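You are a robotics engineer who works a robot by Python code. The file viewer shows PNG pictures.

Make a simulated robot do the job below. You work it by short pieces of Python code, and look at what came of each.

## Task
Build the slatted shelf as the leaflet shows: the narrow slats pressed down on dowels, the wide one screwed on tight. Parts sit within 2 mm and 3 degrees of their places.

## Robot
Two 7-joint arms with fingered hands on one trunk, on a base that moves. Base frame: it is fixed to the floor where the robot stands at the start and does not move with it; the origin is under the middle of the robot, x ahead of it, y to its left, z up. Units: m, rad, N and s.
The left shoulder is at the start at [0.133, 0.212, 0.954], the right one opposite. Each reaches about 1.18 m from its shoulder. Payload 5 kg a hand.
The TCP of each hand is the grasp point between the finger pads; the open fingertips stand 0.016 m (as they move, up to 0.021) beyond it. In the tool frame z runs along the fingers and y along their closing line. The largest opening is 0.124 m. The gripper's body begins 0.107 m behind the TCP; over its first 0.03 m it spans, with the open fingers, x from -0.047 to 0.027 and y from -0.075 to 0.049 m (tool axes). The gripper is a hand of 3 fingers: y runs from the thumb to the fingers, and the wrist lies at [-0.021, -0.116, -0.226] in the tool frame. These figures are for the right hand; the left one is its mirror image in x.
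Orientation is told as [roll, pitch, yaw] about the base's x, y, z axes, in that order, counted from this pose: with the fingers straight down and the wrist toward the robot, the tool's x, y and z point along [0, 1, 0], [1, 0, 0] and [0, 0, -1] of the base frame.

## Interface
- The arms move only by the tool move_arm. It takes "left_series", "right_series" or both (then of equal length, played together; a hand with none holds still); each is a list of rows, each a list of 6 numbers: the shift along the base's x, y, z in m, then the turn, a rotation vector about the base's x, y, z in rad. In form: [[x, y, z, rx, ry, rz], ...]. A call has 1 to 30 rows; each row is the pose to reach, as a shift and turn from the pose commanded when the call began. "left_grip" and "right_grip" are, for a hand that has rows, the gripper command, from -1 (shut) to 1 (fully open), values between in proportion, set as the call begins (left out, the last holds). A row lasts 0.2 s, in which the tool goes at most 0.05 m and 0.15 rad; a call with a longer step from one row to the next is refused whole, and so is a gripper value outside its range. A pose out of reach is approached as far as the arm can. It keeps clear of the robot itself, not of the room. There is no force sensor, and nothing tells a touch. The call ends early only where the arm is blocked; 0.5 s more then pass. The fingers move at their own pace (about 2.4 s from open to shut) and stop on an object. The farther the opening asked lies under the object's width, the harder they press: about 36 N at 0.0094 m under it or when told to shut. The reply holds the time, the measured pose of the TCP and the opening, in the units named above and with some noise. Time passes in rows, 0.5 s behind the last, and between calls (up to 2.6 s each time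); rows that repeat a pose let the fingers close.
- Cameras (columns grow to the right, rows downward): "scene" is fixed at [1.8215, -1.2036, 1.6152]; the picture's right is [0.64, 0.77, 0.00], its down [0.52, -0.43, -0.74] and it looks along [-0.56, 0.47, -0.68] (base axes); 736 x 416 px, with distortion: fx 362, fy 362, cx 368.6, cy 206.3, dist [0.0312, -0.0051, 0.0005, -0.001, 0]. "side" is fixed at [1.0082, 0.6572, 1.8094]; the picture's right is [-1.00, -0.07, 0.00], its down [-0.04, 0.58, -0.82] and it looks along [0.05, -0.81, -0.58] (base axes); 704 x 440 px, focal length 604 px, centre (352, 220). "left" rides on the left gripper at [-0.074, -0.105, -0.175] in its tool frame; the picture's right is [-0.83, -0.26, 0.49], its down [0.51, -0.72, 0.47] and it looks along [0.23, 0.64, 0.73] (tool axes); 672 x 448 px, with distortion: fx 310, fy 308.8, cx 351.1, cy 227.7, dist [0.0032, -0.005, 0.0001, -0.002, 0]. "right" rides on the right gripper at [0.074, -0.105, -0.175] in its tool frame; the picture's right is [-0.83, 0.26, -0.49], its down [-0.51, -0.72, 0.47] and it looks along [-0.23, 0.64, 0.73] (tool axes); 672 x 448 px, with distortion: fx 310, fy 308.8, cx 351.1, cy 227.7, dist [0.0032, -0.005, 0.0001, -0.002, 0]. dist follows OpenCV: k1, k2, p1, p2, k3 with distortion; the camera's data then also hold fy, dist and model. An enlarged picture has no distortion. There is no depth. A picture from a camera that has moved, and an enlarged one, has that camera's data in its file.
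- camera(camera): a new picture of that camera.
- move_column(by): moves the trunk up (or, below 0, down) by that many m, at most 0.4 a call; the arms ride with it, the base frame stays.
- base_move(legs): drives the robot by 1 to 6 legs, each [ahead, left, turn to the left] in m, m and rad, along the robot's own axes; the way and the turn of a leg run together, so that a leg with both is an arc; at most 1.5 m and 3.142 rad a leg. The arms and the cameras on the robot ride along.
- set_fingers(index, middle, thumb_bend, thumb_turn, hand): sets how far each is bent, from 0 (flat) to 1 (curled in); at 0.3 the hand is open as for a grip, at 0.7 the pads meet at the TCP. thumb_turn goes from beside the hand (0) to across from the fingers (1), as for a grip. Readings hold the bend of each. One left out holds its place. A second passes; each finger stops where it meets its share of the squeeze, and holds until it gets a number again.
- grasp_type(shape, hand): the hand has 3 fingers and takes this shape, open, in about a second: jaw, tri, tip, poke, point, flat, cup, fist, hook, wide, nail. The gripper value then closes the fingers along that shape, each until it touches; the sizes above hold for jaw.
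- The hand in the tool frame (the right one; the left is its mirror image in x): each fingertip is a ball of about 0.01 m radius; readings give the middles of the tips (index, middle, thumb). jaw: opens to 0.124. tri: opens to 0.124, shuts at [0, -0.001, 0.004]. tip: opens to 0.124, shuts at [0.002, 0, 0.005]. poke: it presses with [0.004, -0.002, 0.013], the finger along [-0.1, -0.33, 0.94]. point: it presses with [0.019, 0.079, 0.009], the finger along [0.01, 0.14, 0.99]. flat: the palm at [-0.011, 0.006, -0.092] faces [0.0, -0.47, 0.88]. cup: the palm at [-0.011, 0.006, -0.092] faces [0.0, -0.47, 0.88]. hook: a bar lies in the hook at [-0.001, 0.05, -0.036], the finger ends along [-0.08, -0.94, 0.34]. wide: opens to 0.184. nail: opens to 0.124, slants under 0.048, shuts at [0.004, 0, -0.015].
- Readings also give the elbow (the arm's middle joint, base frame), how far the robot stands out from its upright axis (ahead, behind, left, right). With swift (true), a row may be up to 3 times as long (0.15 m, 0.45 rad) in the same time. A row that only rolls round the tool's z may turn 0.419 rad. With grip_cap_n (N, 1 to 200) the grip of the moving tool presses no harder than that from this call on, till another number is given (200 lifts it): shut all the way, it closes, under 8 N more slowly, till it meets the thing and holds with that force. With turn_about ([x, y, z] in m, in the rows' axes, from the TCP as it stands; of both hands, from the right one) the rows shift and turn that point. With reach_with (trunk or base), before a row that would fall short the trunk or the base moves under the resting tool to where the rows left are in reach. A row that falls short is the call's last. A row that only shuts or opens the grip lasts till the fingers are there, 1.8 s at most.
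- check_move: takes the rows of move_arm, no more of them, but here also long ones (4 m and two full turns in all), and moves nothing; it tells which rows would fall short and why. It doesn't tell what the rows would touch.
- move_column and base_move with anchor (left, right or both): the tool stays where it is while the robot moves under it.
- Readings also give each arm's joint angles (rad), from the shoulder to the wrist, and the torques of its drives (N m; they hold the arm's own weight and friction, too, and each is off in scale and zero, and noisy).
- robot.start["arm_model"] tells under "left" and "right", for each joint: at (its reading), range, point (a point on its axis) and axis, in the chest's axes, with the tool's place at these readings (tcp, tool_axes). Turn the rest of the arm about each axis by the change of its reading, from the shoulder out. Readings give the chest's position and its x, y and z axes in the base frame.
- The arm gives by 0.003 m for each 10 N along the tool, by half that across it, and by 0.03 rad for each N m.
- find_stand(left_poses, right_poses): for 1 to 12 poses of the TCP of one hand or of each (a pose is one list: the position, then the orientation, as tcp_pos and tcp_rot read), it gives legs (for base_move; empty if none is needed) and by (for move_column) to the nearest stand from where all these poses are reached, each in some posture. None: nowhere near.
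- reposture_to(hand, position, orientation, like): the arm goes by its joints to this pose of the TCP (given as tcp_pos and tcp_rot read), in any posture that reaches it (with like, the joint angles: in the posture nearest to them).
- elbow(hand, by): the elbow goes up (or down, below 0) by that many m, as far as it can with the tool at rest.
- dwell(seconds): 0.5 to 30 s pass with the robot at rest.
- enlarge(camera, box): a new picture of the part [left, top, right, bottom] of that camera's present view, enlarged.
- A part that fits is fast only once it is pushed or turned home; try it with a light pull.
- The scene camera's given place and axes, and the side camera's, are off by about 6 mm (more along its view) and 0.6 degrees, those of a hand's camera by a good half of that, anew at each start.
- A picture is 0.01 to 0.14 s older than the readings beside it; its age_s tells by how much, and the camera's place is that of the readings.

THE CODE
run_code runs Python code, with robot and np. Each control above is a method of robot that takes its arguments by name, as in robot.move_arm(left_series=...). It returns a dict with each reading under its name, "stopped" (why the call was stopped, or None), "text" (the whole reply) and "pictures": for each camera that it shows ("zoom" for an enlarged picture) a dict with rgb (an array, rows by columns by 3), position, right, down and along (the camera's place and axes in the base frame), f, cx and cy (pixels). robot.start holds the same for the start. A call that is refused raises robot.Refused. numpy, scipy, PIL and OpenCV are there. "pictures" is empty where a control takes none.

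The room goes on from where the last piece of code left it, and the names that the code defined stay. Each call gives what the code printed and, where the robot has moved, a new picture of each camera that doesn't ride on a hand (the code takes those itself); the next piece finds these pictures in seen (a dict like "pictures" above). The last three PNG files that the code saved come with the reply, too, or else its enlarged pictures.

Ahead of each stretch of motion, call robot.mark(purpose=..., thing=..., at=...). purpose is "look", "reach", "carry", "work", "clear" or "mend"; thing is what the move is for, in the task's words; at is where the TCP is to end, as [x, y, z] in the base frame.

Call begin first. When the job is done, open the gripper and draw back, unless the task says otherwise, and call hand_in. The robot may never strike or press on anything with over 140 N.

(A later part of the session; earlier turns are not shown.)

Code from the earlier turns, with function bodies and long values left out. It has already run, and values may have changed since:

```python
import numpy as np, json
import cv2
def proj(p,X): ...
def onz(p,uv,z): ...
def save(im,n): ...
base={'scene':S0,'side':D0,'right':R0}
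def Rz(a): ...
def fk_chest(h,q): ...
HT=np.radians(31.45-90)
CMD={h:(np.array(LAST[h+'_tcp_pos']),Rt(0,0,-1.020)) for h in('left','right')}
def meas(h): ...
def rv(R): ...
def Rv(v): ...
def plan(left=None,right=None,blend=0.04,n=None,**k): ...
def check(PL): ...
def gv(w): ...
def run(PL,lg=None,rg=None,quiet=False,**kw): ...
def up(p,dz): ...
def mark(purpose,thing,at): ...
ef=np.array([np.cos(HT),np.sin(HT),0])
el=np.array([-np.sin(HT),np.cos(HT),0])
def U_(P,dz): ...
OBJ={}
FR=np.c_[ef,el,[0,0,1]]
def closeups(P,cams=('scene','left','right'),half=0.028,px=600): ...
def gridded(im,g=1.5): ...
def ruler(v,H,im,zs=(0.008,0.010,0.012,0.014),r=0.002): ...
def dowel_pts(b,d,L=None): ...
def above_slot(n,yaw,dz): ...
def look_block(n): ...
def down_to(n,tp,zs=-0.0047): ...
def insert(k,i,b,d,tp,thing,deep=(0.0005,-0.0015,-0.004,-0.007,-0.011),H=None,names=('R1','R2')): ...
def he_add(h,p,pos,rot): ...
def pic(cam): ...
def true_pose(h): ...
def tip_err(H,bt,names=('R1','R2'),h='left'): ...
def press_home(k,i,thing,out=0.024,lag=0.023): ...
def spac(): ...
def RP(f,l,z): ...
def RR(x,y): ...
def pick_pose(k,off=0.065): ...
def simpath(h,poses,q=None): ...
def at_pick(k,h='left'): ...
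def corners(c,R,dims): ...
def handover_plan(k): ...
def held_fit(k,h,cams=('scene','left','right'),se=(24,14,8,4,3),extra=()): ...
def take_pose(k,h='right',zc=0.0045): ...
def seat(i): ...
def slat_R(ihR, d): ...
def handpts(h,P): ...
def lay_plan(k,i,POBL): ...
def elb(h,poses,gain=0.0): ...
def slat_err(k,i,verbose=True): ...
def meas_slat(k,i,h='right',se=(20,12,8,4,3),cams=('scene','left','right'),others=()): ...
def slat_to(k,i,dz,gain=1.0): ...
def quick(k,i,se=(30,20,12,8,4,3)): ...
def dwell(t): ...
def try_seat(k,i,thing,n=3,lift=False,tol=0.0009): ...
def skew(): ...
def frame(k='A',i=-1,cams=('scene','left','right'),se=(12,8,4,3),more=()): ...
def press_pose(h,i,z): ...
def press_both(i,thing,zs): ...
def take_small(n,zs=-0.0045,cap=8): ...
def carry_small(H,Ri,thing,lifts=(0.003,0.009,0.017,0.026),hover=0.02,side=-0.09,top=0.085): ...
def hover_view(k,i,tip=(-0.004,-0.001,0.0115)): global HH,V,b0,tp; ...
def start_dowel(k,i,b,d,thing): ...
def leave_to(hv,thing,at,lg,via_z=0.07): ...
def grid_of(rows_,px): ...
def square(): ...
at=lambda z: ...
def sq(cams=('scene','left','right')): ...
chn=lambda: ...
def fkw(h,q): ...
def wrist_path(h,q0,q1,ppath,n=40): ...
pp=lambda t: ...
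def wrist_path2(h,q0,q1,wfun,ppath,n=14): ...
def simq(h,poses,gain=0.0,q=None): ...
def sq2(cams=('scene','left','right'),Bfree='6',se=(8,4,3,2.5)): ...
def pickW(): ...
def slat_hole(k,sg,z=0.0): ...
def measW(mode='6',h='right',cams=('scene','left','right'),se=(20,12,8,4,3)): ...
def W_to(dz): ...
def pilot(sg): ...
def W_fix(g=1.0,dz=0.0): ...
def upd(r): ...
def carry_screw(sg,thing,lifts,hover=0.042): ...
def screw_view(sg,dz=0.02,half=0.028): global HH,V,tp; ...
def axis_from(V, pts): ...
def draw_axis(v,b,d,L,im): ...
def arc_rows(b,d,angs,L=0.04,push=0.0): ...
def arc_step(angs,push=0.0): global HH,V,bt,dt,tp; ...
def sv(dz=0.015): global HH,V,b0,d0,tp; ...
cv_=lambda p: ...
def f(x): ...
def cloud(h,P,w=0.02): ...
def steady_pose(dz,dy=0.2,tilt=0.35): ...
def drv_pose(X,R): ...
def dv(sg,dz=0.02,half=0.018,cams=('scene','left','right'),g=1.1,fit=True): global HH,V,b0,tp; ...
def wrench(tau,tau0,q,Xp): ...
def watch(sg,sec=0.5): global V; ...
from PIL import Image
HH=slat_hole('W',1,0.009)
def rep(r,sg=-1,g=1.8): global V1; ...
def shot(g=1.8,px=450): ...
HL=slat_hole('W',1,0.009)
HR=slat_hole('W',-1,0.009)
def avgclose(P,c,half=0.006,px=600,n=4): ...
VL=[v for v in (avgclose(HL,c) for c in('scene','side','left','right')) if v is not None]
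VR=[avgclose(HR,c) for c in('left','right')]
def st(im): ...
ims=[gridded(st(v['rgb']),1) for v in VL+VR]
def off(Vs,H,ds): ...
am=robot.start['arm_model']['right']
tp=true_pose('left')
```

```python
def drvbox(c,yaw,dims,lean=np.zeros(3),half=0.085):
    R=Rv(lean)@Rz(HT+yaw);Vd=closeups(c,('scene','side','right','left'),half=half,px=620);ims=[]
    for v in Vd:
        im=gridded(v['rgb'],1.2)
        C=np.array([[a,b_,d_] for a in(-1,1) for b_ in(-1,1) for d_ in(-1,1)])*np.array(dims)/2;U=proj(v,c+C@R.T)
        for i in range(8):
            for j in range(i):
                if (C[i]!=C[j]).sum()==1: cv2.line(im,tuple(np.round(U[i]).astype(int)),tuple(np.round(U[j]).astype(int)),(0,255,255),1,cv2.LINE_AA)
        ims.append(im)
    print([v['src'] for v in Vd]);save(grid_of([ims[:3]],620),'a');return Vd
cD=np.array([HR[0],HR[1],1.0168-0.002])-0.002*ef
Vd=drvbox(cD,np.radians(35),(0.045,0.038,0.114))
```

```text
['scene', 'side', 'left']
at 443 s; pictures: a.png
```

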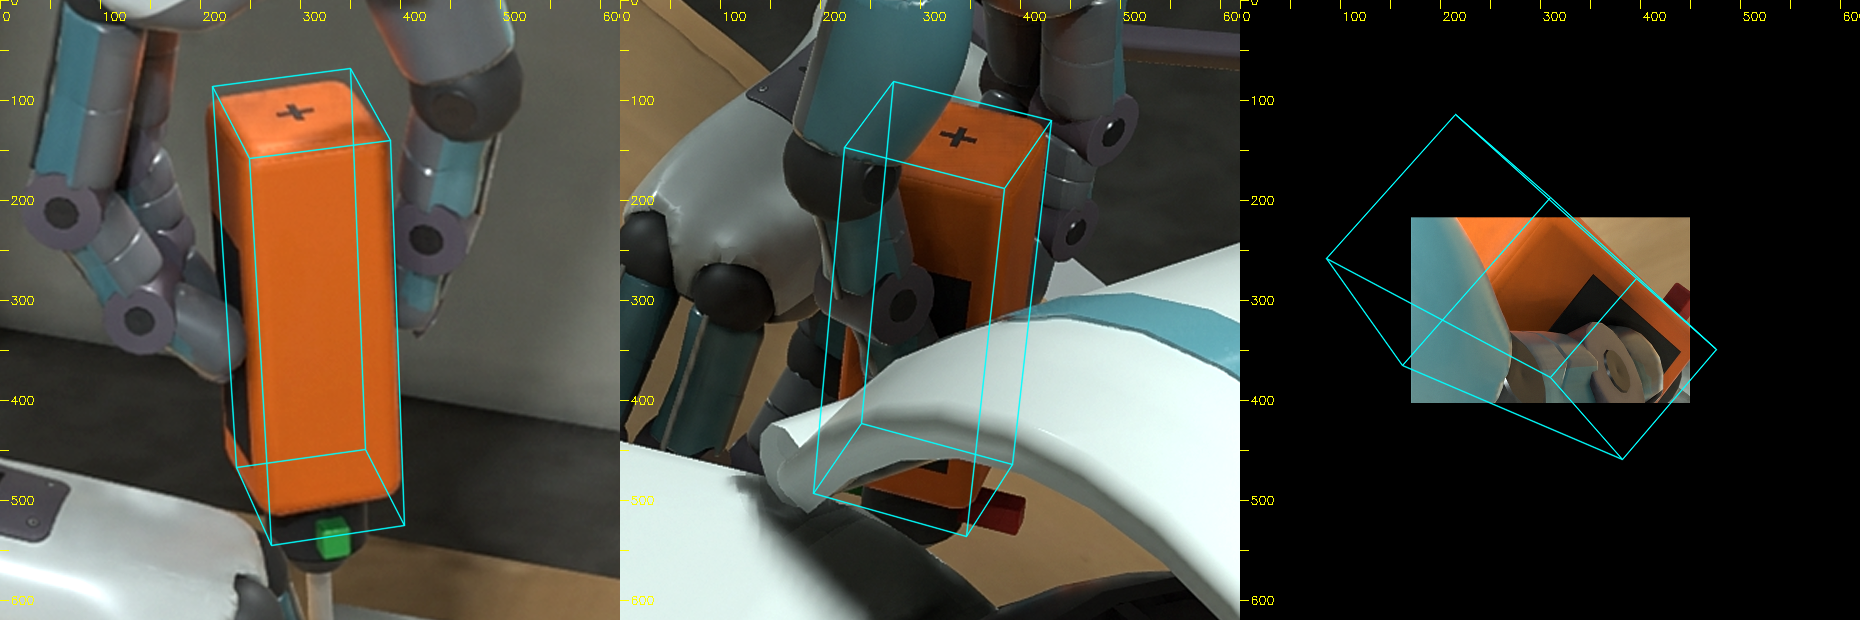

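```python
def side_R(psi,tilt):
    psi=np.radians(psi);tilt=np.radians(tilt)
    z=np.array([np.cos(psi)*np.cos(tilt),np.sin(psi)*np.cos(tilt),-np.sin(tilt)]);y=np.array([np.sin(psi),-np.cos(psi),0]);return FR@np.c_[np.cross(y,z),y,z]
Vd=drvbox(np.array([HR[0],HR[1],1.0718-0.053])-0.002*ef-0.001*el,np.radians(35),(0.042,0.038,0.106))
cA=np.array([HR[0],HR[1],0.989])-0.0015*ef-0.0007*el
P0=CMD['right']
for psi,tilt in((112,5),(112,15),(100,10),(125,10)):
    Rg=side_R(psi,tilt);G=(cA-Rg@np.array([0,0,0.004]),Rg);pre=(G[0]-0.075*Rg[:,2],Rg)
    w=[(up(P0[0],0.04)-0.01*el,P0[1]),(pre[0]-0.02*Rg[:,2]+0.02*ef,Rg),pre,G,(G[0]+0.31*el,Rg)]
    PL=plan(right=w,blend=0.03)
    o=simq('right',PL['right']);print(psi,tilt,len(o));print(o[::3]);print(o[-1])
```

```text
['scene', 'side', 'left']
112 5 25
[[ 1.85  0.89 -1.73  1.74  2.39 -0.87 -1.39  0.    1.19]
 [ 1.83  0.95 -1.7   1.7   2.59 -0.93 -1.26  0.    1.19]
 [ 1.78  1.01 -1.68  1.68  2.8  -0.94 -1.09  0.    1.18]
 [ 1.56  1.09 -1.46  1.7   2.86 -0.91 -0.81  0.    1.14]
 [ 1.23  1.16 -1.12  1.78  2.86 -0.82 -0.47  0.    1.11]
 [ 0.97  1.2  -0.92  1.98  2.84 -0.6  -0.28  0.    1.09]
 [ 1.11  1.03 -1.11  2.09  2.65 -0.33 -0.14  0.    1.05]
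 [ 1.35  0.81 -1.41  2.08  2.53 -0.06 -0.    0.    1.04]
 [ 1.47  0.64 -1.54  2.02  2.54  0.09  0.02  0.    1.04]]
[ 1.47  0.64 -1.54  2.02  2.54  0.09  0.02  0.    1.04]
112 15 25
[[ 1.85  0.89 -1.73  1.74  2.39 -0.87 -1.39  0.    1.19]
 [ 1.85  0.96 -1.71  1.73  2.56 -0.9  -1.23  0.    1.2 ]
 [ 1.82  1.04 -1.7   1.73  2.73 -0.87 -1.04  0.    1.19]
 [ 1.76  1.13 -1.67  1.78  2.86 -0.8  -0.81  0.    1.19]
 [ 1.55  1.24 -1.44  1.87  2.86 -0.7  -0.47  0.    1.17]
 [ 1.39  1.28 -1.35  2.06  2.84 -0.47 -0.31  0.    1.16]
 [ 1.52  1.08 -1.53  2.14  2.68 -0.19 -0.16  0.    1.13]
 [ 1.71  0.81 -1.74  2.12  2.66  0.09 -0.07  0.    1.14]
 [ 1.76  0.62 -1.8   2.07  2.71  0.22 -0.06  0.    1.14]]
[ 1.76  0.62 -1.8   2.07  2.71  0.22 -0.06  0.    1.14]
100 10 26
[[ 1.85  0.89 -1.73  1.74  2.39 -0.87 -1.39  0.    1.19]
 [ 1.83  0.98 -1.69  1.74  2.57 -0.88 -1.26  0.    1.19]
 [ 1.77  1.07 -1.67  1.76  2.78 -0.82 -1.12  0.    1.18]
 [ 1.55  1.17 -1.47  1.83  2.86 -0.73 -0.88  0.    1.16]
 [ 1.17  1.26 -1.09  1.94  2.86 -0.6  -0.57  0.    1.13]
 [ 0.75  1.32 -0.71  2.11  2.86 -0.38 -0.31  0.    1.13]
 [ 1.08  1.17 -1.12  2.22  2.6  -0.08 -0.1   0.    1.09]
 [ 1.47  0.93 -1.57  2.23  2.63  0.25 -0.09  0.    1.09]
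 [ 1.56  0.67 -1.67  2.17  2.72  0.45 -0.15  0.    1.07]]
[ 1.57  0.64 -1.68  2.15  2.73  0.47 -0.15  0.    1.07]
125 10 24
[[ 1.85  0.89 -1.73  1.74  2.39 -0.87 -1.39  0.    1.19]
 [ 1.86  0.93 -1.71  1.68  2.57 -0.96 -1.22  0.    1.2 ]
 [ 1.83  0.97 -1.72  1.63  2.76 -1.   -1.02  0.    1.19]
 [ 1.73  1.03 -1.62  1.63  2.86 -1.01 -0.74  0.    1.17]
 [ 1.51  1.11 -1.37  1.68  2.86 -0.96 -0.38  0.    1.14]
 [ 1.4   1.14 -1.35  1.93  2.83 -0.71 -0.3   0.    1.12]
 [ 1.47  0.93 -1.44  1.98  2.72 -0.46 -0.18  0.    1.09]
 [ 1.56  0.69 -1.56  1.94  2.65 -0.25 -0.08  0.    1.08]]
[ 1.59  0.61 -1.59  1.91  2.65 -0.19 -0.06  0.    1.08]
at 443 s; pictures: a.png
```

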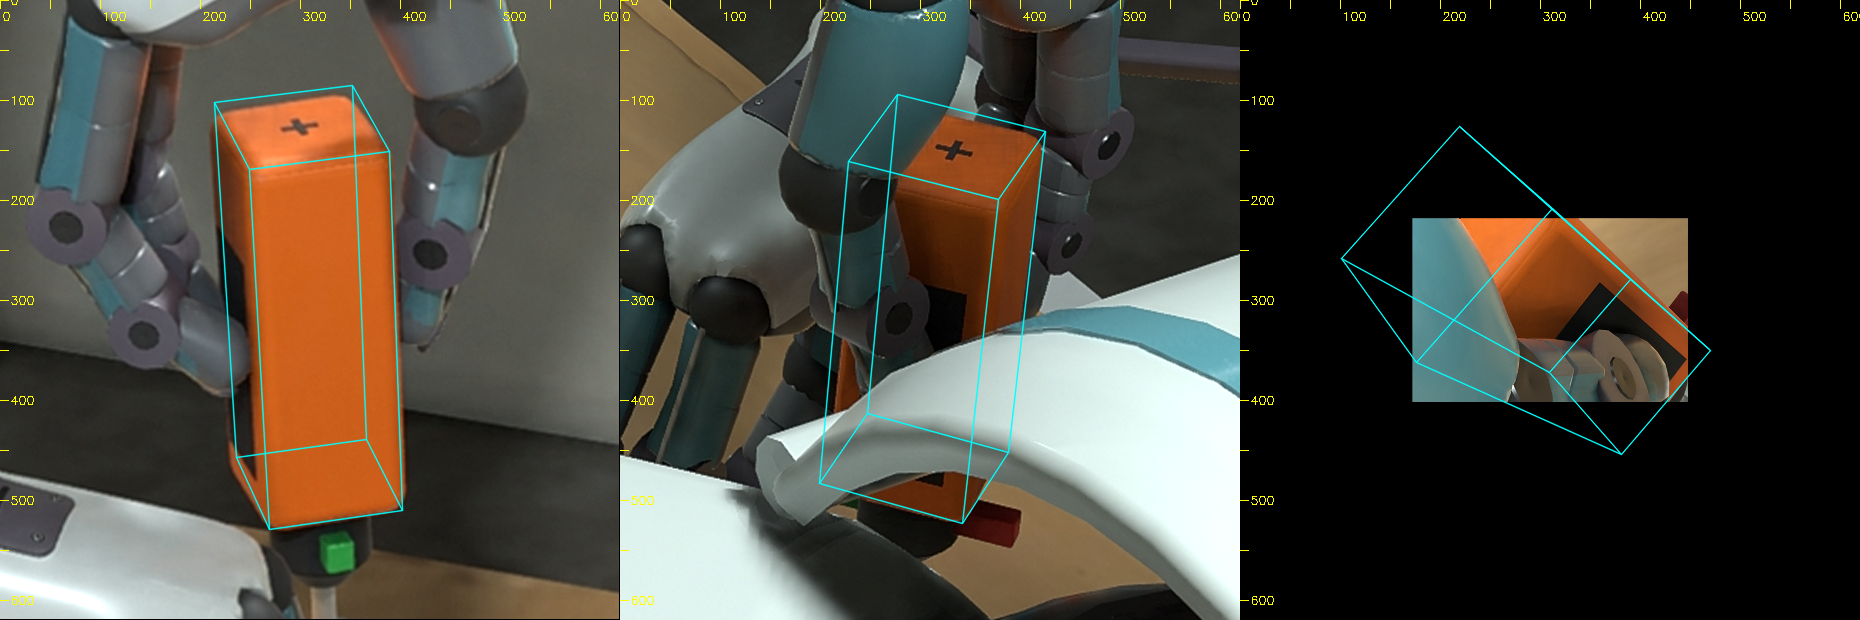

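```python
Rg=side_R(114,7);G=(cA-Rg@np.array([0,0,0.003]),Rg);pre=(G[0]-0.06*Rg[:,2],Rg)
def slerp(Ra,Rb,t): return Rv(t*rv(Rb@Ra.T))@Ra
w=[(up(P0[0],0.03)-0.005*el+0.003*ef,P0[1]),(HR+0.085*ef-0.075*el+np.array([0,0,0.105]),slerp(P0[1],Rg,0.6)),(G[0]-0.095*Rg[:,2]+0.004*ef,Rg),pre]
PL=plan(right=w,blend=0.03)
Lc=cloud('left',meas('left'),0.018)
axp=np.array([[HR[0],HR[1],z] for z in np.linspace(0.855,1.07,30)])
for P_ in PL['right']:
    C=cloud('right',P_,0.039)
    print((FR.T@(P_[0]-HR)*1000).round(0),'to left',round(1000*np.linalg.norm(C[:,None]-Lc[None],axis=2).min()),'to axis',round(1000*np.linalg.norm(C[:,None]-axp[None],axis=2).min()),'low',round(1000*(C[:,2].min()-HR[2])))
C=cloud('right',G,0.021);D=np.linalg.norm(C[:,None]-Lc[None],axis=2);print('at grasp',D.min(),np.unravel_index(D.argmin(),D.shape))
check({'right':PL['right']+[G]})
```

```text
[94.  5. 34.] to left 62 to axis 83 low 16
[94. -4. 49.] to left 68 to axis 89 low 30
[ 92. -14.  57.] to left 74 to axis 88 low 36
[ 91. -24.  65.] to left 84 to axis 88 low 42
[ 90. -34.  72.] to left 92 to axis 90 low 50
[ 89. -44.  80.] to left 95 to axis 94 low 58
[ 88. -54.  88.] to left 91 to axis 98 low 66
[ 86. -64.  96.] to left 89 to axis 104 low 75
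[ 84. -73. 104.] to left 89 to axis 110 low 85
[ 78. -78. 112.] to left 86 to axis 111 low 96
[ 69. -80. 120.] to left 82 to axis 109 low 107
[ 61. -83. 129.] to left 77 to axis 108 low 119
[ 53. -86. 137.] to left 72 to axis 107 low 125
[ 45. -88. 144.] to left 67 to axis 106 low 129
[ 32. -72. 145.] to left 54 to axis 87 low 128
[ 24. -58. 143.] to left 45 to axis 74 low 127
at grasp 0.03685467989473504 (np.int64(0), np.int64(10))
17 rows: every row is in reach
right fingertips at the last pose, as now bent (base frame): [[0.879, -0.534, 0.998], [0.876, -0.536, 0.974], [0.854, -0.52, 0.989]]
at 443 s; pictures: scene, side
```

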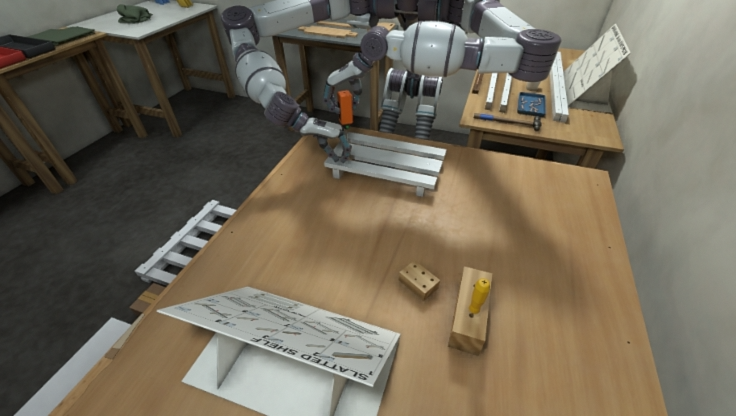

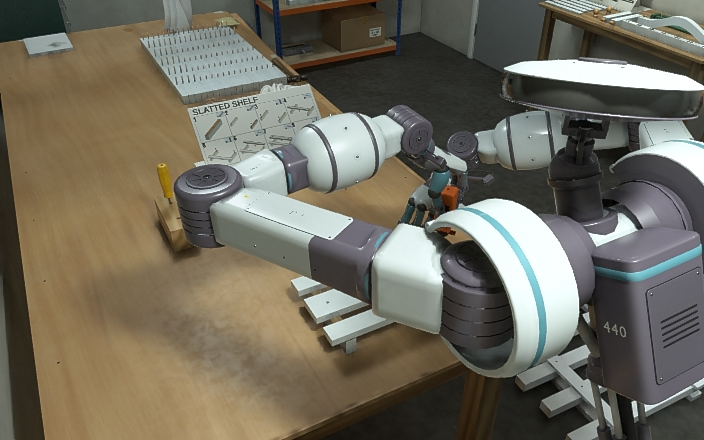

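```python
PLr=[P0]+PL['right'];PLf=CMD['left']
PLl=[U_(PLf,min(0.0095,0.006*(i+1))) for i in range(len(PLr))]
mark('reach','screwdriver (second hand)',pre[0])
r=run({'left':PLl,'right':PLr},rg=gv(0.076));rep(r)
Z,e=measW('flat',h=None,se=(8,4,3))
Vd=drvbox(np.array([HR[0],HR[1],1.0718-0.053])-0.002*ef-0.001*el,np.radians(35),(0.042,0.038,0.106),half=0.11)
Image.fromarray(base['right']['rgb']).save('b.png')
```

```text
t 446.6 rows 17 chest [0.6906, -0.0641, 1.2632]
  left [ 0.867  -0.5329  1.0184] err mm [-1.7 -0.2  5.6] mrad [-5.5 -0.6  7.2] w 0.0316 q [1.977, 0.611, -1.543, 2.107, 1.485, -0.965, 0.138] elb [1.3036, -0.1903, 1.2374]
  right [ 0.8313 -0.5798  0.9981] err mm [0.1 0.8 1.4] mrad [-0.8 -1.9  3. ] w 0.0743 q [0.937, 1.182, -0.834, 1.951, 2.731, -0.679, -0.19] elb [0.2122, -0.5159, 1.0834]
446.6 [0.57, 0.65, 0.58, 0.94] [[-0.0066, 0.029, 0.0046], [0.0153, 0.0201, 0.0038], [-0.0159, -0.0278, 0.0035]] fk z 1018.0 tcp z 1.0184 cmd 1012.8 [35.44, -0.2, 10.9, 0.87, 0.32, 0.04, 0.05] [ 0.78 -0.79 12.02  0.38]
W hole minus pilot (fwd,left,up): right [-0.4  -0.14  0.  ] left [ 0.12 -0.14  0.  ] | slats vs rails [array([0.49, 0.35]), array([0.31, 0.35])] B-A 0.01 180.1
['scene', 'side', 'right', 'left']
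at 447 s; pictures: scene, side, a.png, b.png
```

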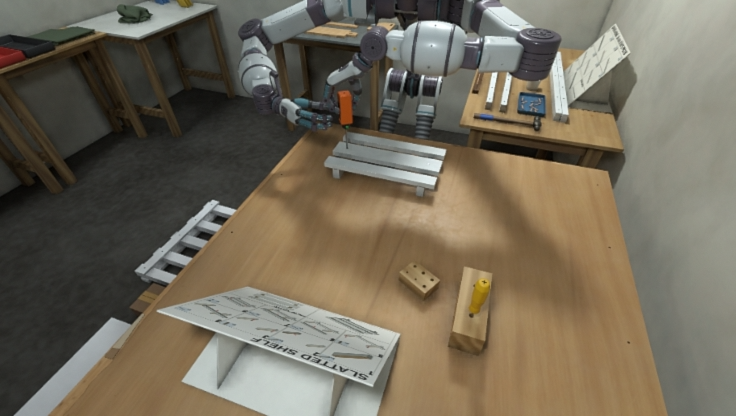

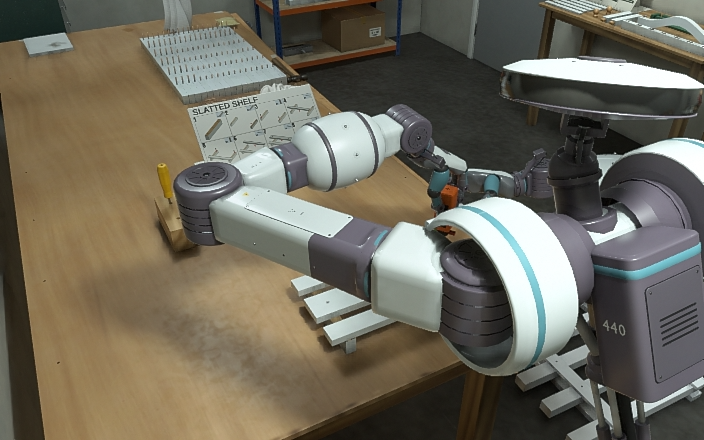

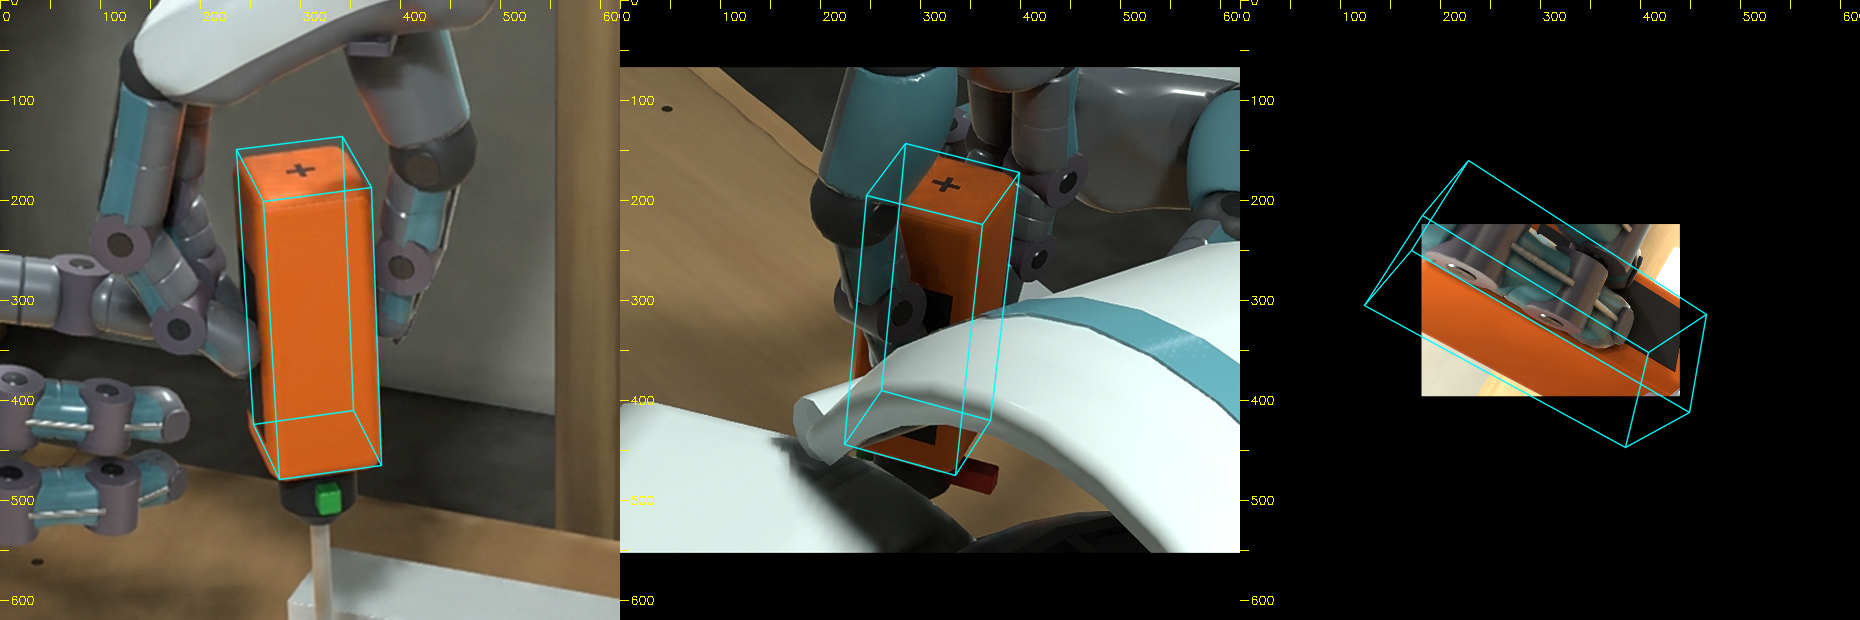

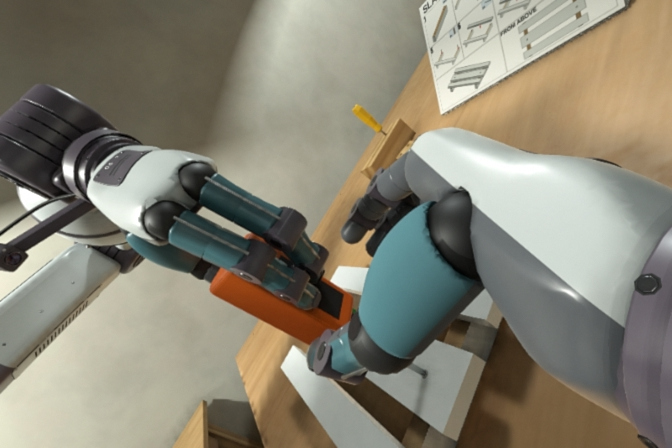

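```python
PL=plan(right=[G],n=5)
mark('reach','screwdriver (second hand)',G[0])
r=run(PL);tr0=r['right_joint torques'];print(r['right_fingertips'])
base['left']=pic('left');base['right']=pic('right')
Vd=closeups(cA,('scene','side'),half=0.08,px=620)
z=robot.enlarge(camera='right',box=[220,200,480,440])['pictures']['zoom']['rgb']
save(grid_of([[v['rgb'] for v in Vd]+[z[:620,:620]]],620),'a')
```

```text
t 448.0 rows 5 chest [0.6907, -0.0641, 1.2629]
  right [ 0.8642 -0.5306  0.9891] err mm [-0.8  0.9 -0.3] mrad [-0.8 -1.9  5. ] w 0.0743 q [0.824, 1.091, -0.73, 2.04, 2.515, -0.599, -0.031] elb [0.2269, -0.5046, 1.038]
[[0.0094, 0.0479, 0.0048], [-0.0158, 0.0486, 0.0053], [0.0003, -0.0489, 0.004]]
at 448 s; pictures: scene, side, a.png
```

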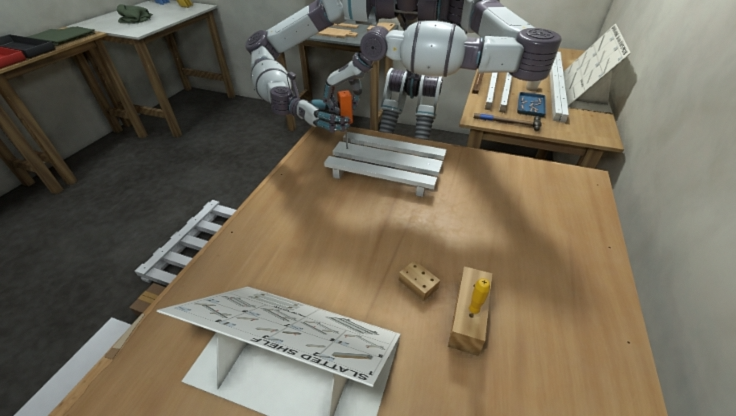

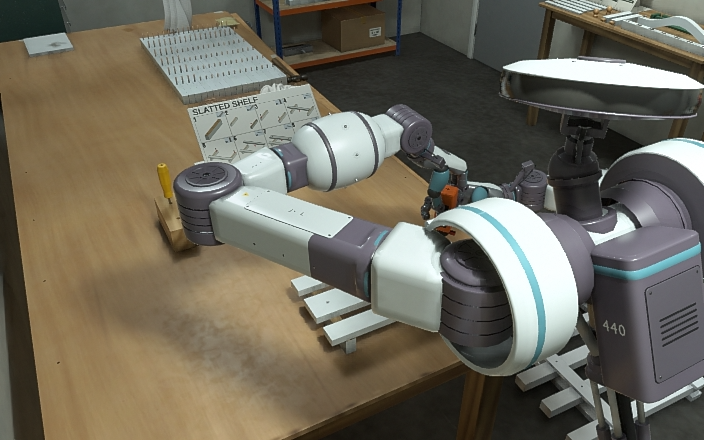

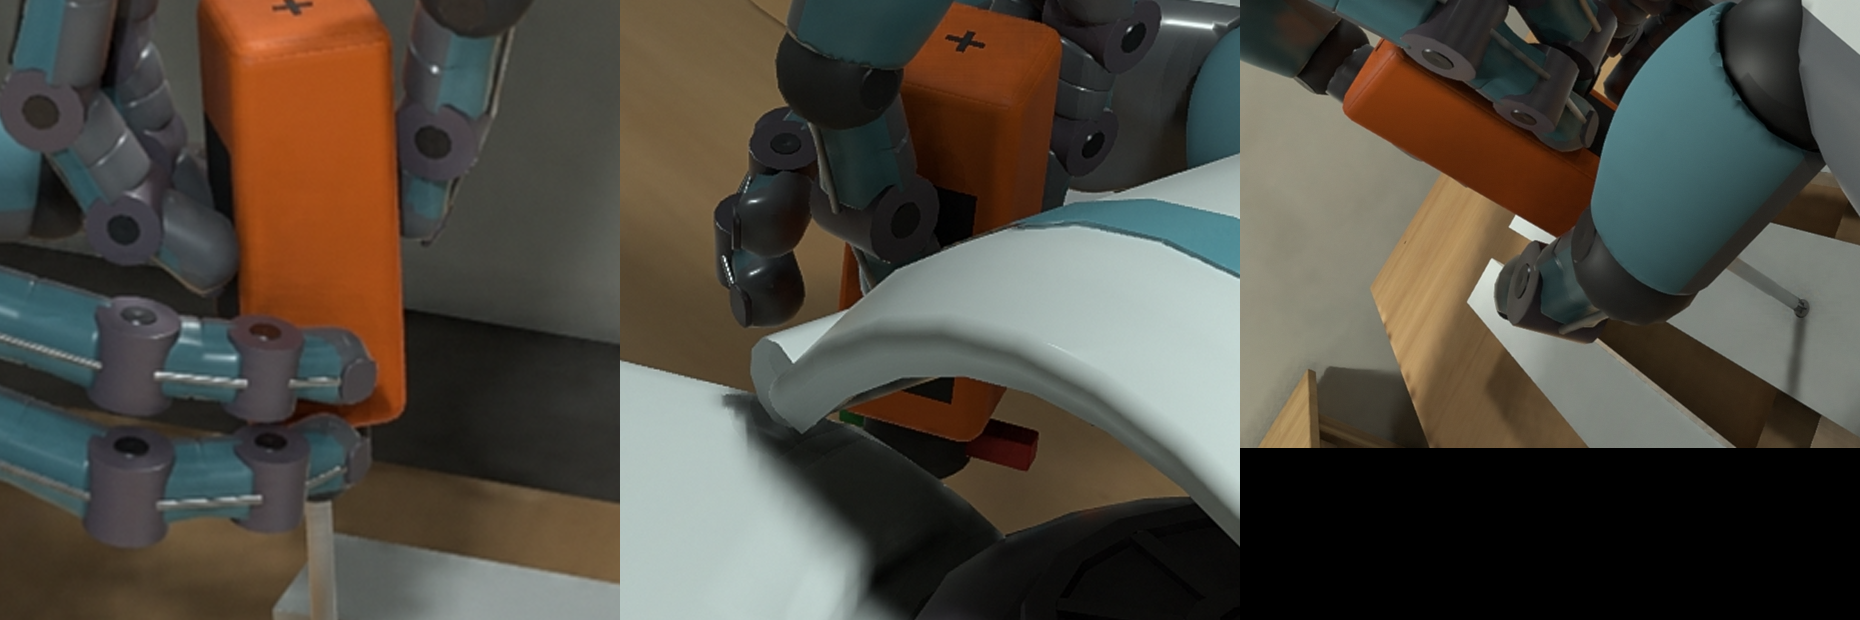

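```python
G2=U_(G,0.003)
r=run({'right':[G2]*6},rg=-1,grip_cap_n=200);print(r['right_fingertips'],r['right_bend'],r['right_joint torques'],tr0);rep(r)
def shot2(g=1.5,px=450,H=None):
    H=HH if H is None else H
    base['left']=pic('left');base['right']=pic('right');V1=closeups(up(H,0.001),('scene','left','right'),half=0.007,px=px)
    p,R=meas('left');Vg=closeups(up(p,-0.01),('scene',),half=0.08,px=px)
    return [st(v['rgb']) for v in V1]+[Vg[0]['rgb']]
T0=shot2();save(grid_of([T0],450),'a')
```

```text
t 449.7 rows 6 chest [0.6906, -0.0641, 1.2629]
  right [ 0.8646 -0.5305  0.9921] err mm [-0.4  1.  -0.3] mrad [-0.8 -1.9  5. ] w 0.0394 q [0.826, 1.094, -0.728, 2.044, 2.515, -0.597, -0.026] elb [0.2276, -0.5027, 1.0377]
[[0.0089, 0.0277, 0.0064], [-0.0149, 0.03, 0.0047], [-0.0006, -0.0336, 0.0045]] [0.58, 0.57, 0.57, 1.0] [21.7, 19.83, 16.39, 9.5, 0.79, -0.28, -0.23] [22.03, 20.42, 17.05, 9.76, 0.87, 0.18, -0.14]
449.7 [0.57, 0.65, 0.58, 0.94] [[-0.0062, 0.0295, 0.0044], [0.0144, 0.0198, 0.0023], [-0.018, -0.0263, 0.0031]] fk z 1017.5 tcp z 1.0181 cmd 1012.8 [36.05, 0.57, 11.15, 0.07, 0.12, 0.02, -0.05] [ 0.12 -1.09 11.42  0.37]
at 450 s; pictures: scene, side, a.png
```

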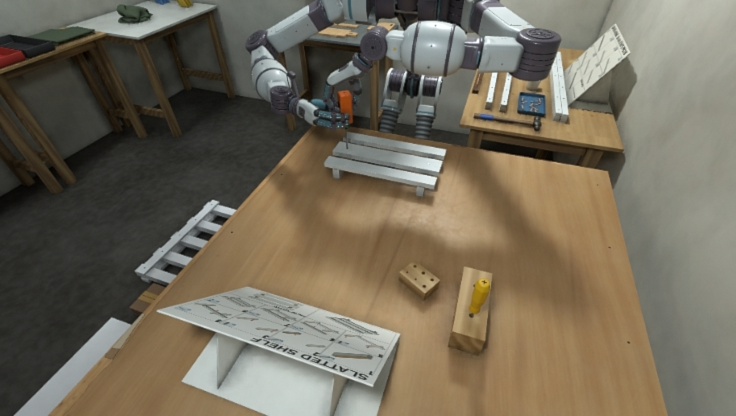

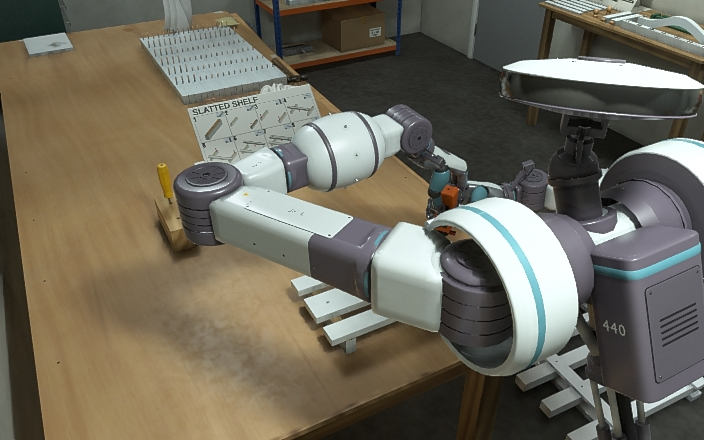

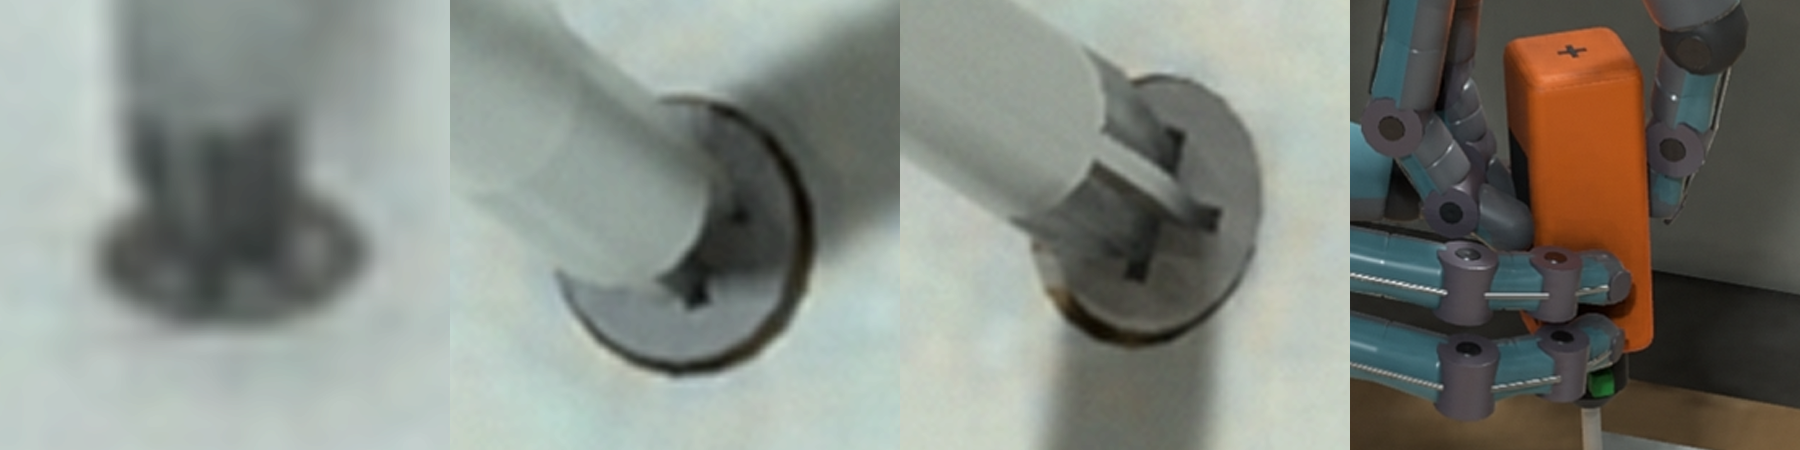

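```python
def wrenchR(tau,tau0,q,Xp):
    pc,Rc=chn();p,R,pts,ax=fk_chest('right',np.array(q));pts=pts@Rc.T+pc;ax=ax@Rc.T
    J=np.vstack([np.cross(ax,Xp-pts).T,ax.T]);sg=np.array([1,1,0.7,0.5,0.12,0.12,0.08]);d=np.array(tau0)-np.array(tau)
    A=J.T[:,[0,1,2,5]];w=np.linalg.lstsq(A/sg[:,None],d/sg,rcond=None)[0];return np.r_[FR.T@w[:3],w[3]].round(2)
def rep2(r):
    rep(r);print('  right',r['right_bend'],r['right_fingertips'],((meas('right')[0]-CMD['right'][0])*1000).round(1),(rv(meas('right')[1]@CMD['right'][1].T)*1000).round(1),wrenchR(r['right_joint torques'],tr0,r['right_joint angles'],meas('right')[0]))
def push2(dl,dr,n=4,extra=0,thing='right screw'):
    A,B=CMD['left'],CMD['right'];f=[(i+1)/n for i in range(n)]+[1]*extra
    mark('work',thing,up(A[0],-dl))
    r=run({'left':[U_(A,-dl*t) for t in f],'right':[U_(B,-dr*t) for t in f]},quiet=True);rep2(r);return r
r=push2(0.0045,0.005,5,1)
T1=shot2();save(grid_of([T0,T1],450),'a')
```

```text
451.1 [0.57, 0.66, 0.59, 0.93] [[-0.0062, 0.0295, 0.0044], [0.0163, 0.0192, 0.0018], [-0.018, -0.0263, 0.0031]] fk z 1018.8 tcp z 1.0166 cmd 1008.3 [33.17, 1.36, 7.12, 0.42, -0.16, -1.03, -0.12] [-0.12 -1.77 18.46  0.3 ]
  right [0.59, 0.58, 0.57, 1.0] [[0.0099, 0.0258, 0.0046], [-0.0144, 0.0278, 0.0046], [0.0016, -0.0299, 0.0028]] [-2.4  1.2  4.2] [-1.7 -4.9 16. ] [-6.29  0.58  9.97 -1.46]
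at 451 s; pictures: scene, side, a.png
```

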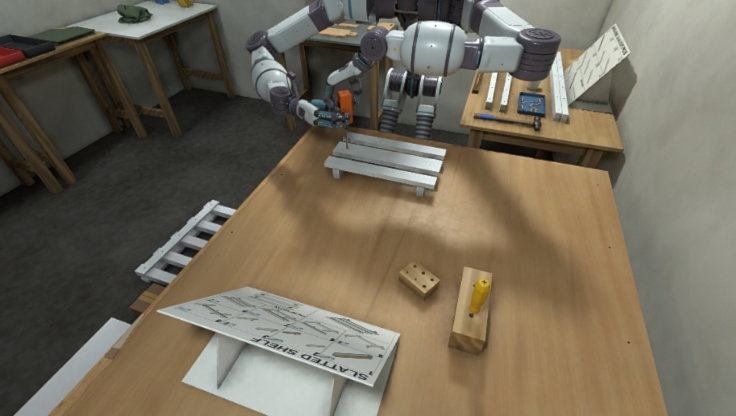

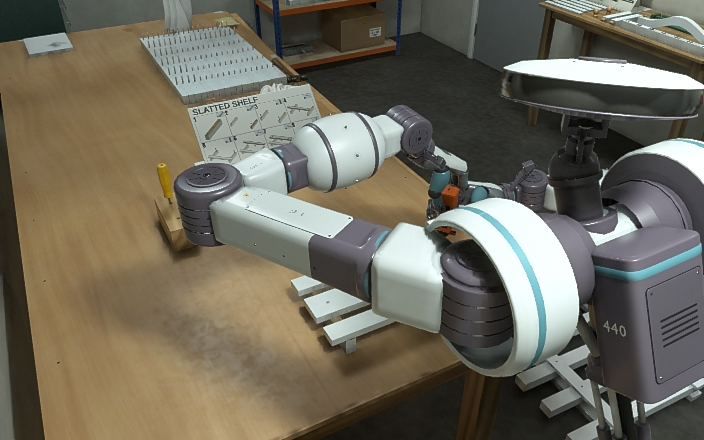

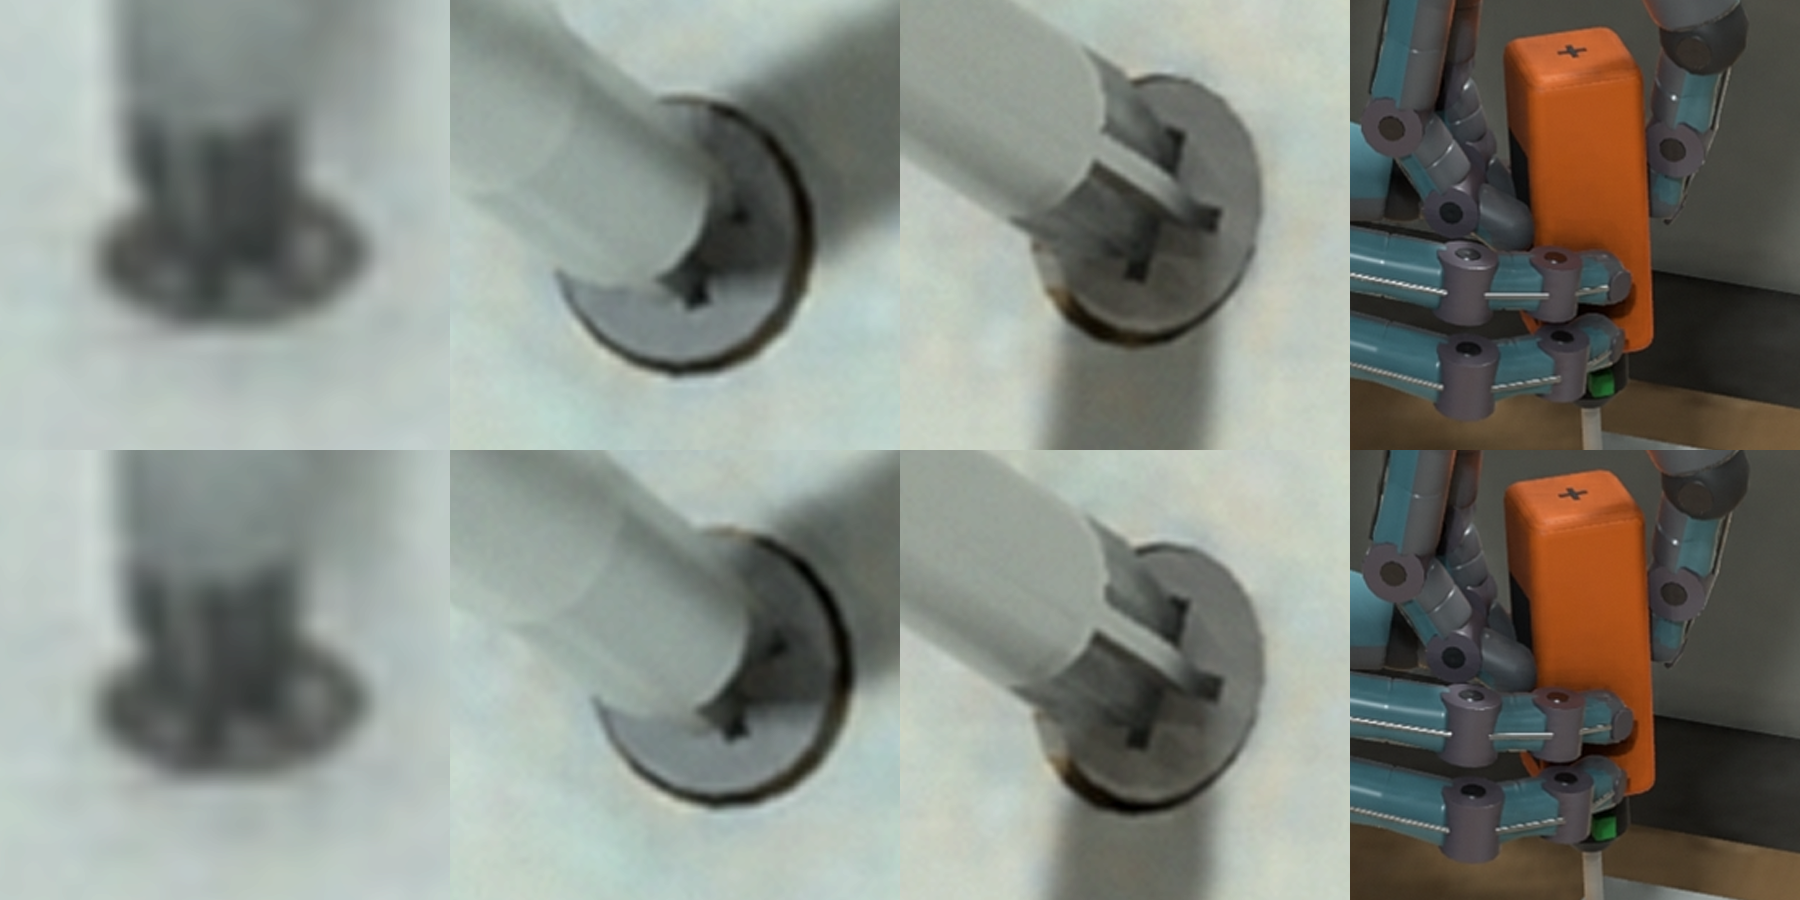

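```python
r=push2(0.002,0.005,4,1)
T2=shot2();save(grid_of([T1,T2],450),'a');print((rv(meas('left')[1]@CMD['left'][1].T)*1000).round(1))
```

```text
452.3 [0.57, 0.66, 0.59, 0.94] [[-0.0062, 0.0295, 0.0044], [0.0151, 0.0192, 0.0013], [-0.018, -0.0263, 0.0031]] fk z 1016.1 tcp z 1.0163 cmd 1006.3 [31.75, 1.72, 5.59, -0.76, -0.61, -1.55, -0.45] [-1.23 -2.18 21.87  0.41]
  right [0.59, 0.58, 0.57, 1.0] [[0.0108, 0.026, 0.0051], [-0.0132, 0.0273, 0.0052], [0.0022, -0.0305, 0.0032]] [-2.9  2.   8.2] [ -2.8 -10.2  18. ] [ 0.49  2.93 18.17 -0.21]
[-5.3  5.  16.3]
at 452 s; pictures: scene, side, a.png
```

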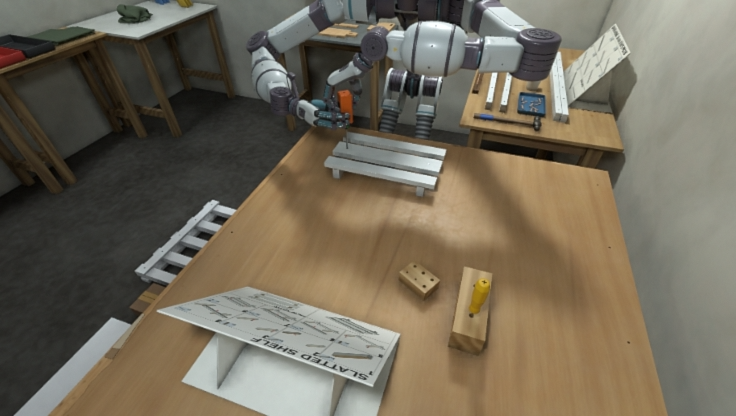

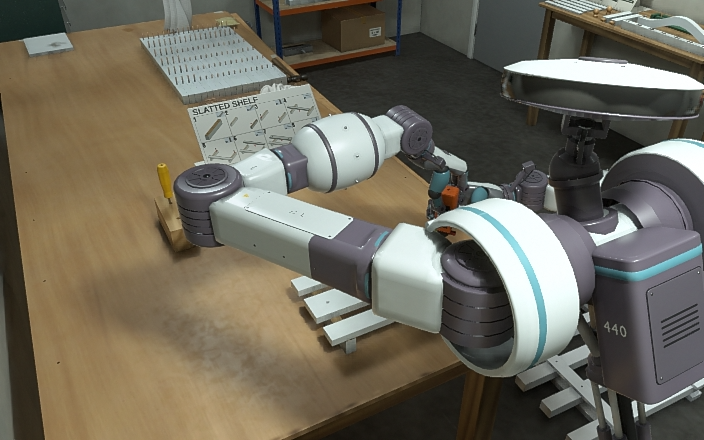

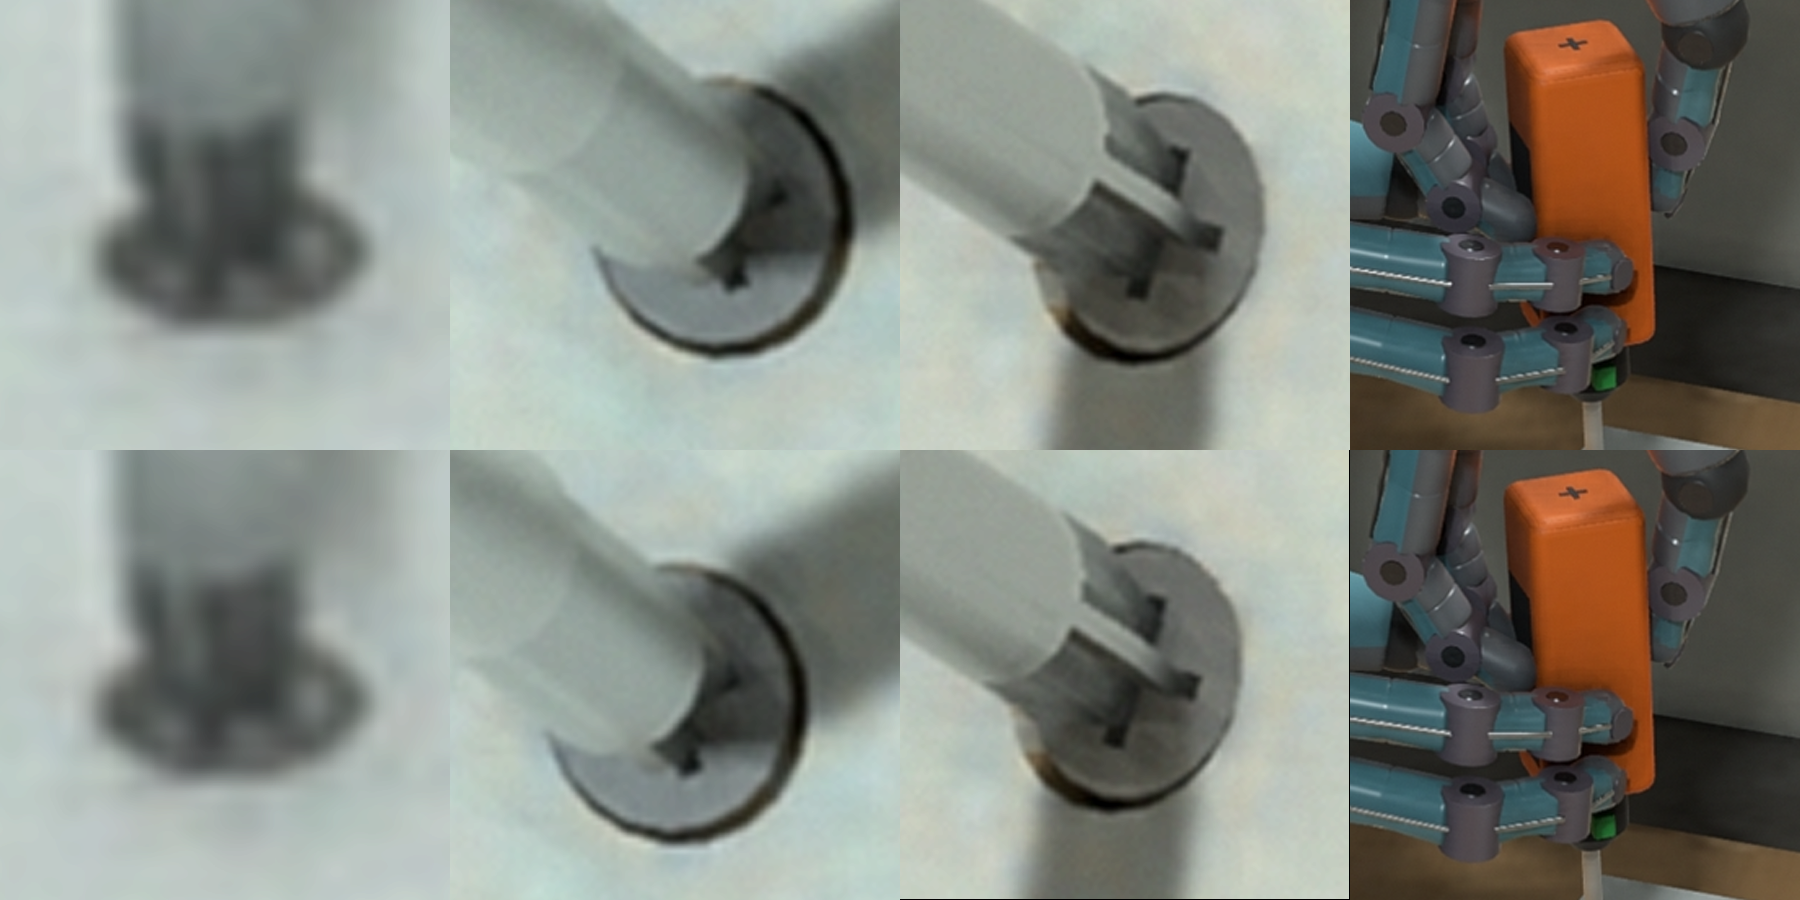

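```python
def ang(v,a,b,z):
    A,B=onz(v,np.array(a,float),z),onz(v,np.array(b,float),z);d=FR.T@(np.ravel(B)-np.ravel(A));return np.degrees(np.arctan2(d[1],d[0]))%90
print('left cross',ang(VL[1],(220,275),(438,345),HL[2]),ang(VL[1],(385,238),(262,382),HL[2]),ang(VL[0],(175,305),(400,268),HL[2]))
print('right cross',ang(VR[1],(205,258),(413,383),HR[2]))
shift=(HL+FR@np.array([-0.19,-0.34,0])/1000)-(HR+FR@np.array([0.33,-0.16,0])/1000);print(FR.T@shift)
NL=(np.r_[CMD['left'][0][:2],1.0170],CMD['left'][1]);NR=(np.r_[CMD['right'][0][:2],0.9912],CMD['right'][1])
print(CMD['left'][0],CMD['right'][0])
ds=[np.array([0,0,0.012]),np.array([0,0,0.026])+0.1*shift,np.array([0,0,0.026])+0.93*shift,shift+np.array([0,0,0.008])]
def both(ds,NL,NR,pre=(),**k):
    c0=CMD['left'];CMD['left']=(NL[0]+(pre[-1] if len(pre) else 0),NL[1])
    Pl=plan(left=[(NL[0]+d,NL[1]) for d in ds],**k)['left'];CMD['left']=c0
    D=list(pre)+[p-NL[0] for p,R in Pl]
    return {'left':[(NL[0]+d,NL[1]) for d in D],'right':[(NR[0]+d,NR[1]) for d in D]}
PL=both(ds[1:],NL,NR,pre=[np.zeros(3),np.array([0,0,0.006]),np.array([0,0,0.014])],blend=0.015)
for p,R in PL['left']: print((FR.T@(p-NL[0])*1000).round(1))
check(PL);print(simq('right',PL['right'])[-1],simq('left',PL['left'])[-1])
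```

```text
left cross 37.13929292537932 33.14955400144926 34.09432561697817
right cross 8.18852860047461
[-0.0004  0.3098  0.    ]
[ 0.8687 -0.5327  1.0063] [ 0.865  -0.5315  0.9824]
[0. 0. 0.]
[0. 0. 6.]
[ 0.  0. 14.]
[-0.  17.2 20.6]
[-0.1 44.6 26. ]
[-0.1 82.3 26. ]
[ -0.2 122.8  26. ]
[ -0.2 163.4  26. ]
[ -0.3 204.   26. ]
[ -0.3 244.3  26. ]
[ -0.4 277.6  25.8]
[ -0.4 299.1  16.9]
[ -0.4 309.8   8. ]
13 rows: every row is in reach
left fingertips at the last pose, as now bent (base frame): [[1.107, -0.385, 1.02], [1.128, -0.394, 1.023], [1.14, -0.339, 1.024]]
right fingertips at the last pose, as now bent (base frame): [[1.153, -0.379, 1.01], [1.153, -0.383, 0.985], [1.105, -0.35, 1.001]]
[ 1.68  0.63 -1.75  2.02  2.01  0.17  0.65  0.    1.11] [ 1.92  1.25 -1.46  2.16  1.89 -1.07 -0.56  0.    1.24]
at 452 s; pictures: scene, side
```

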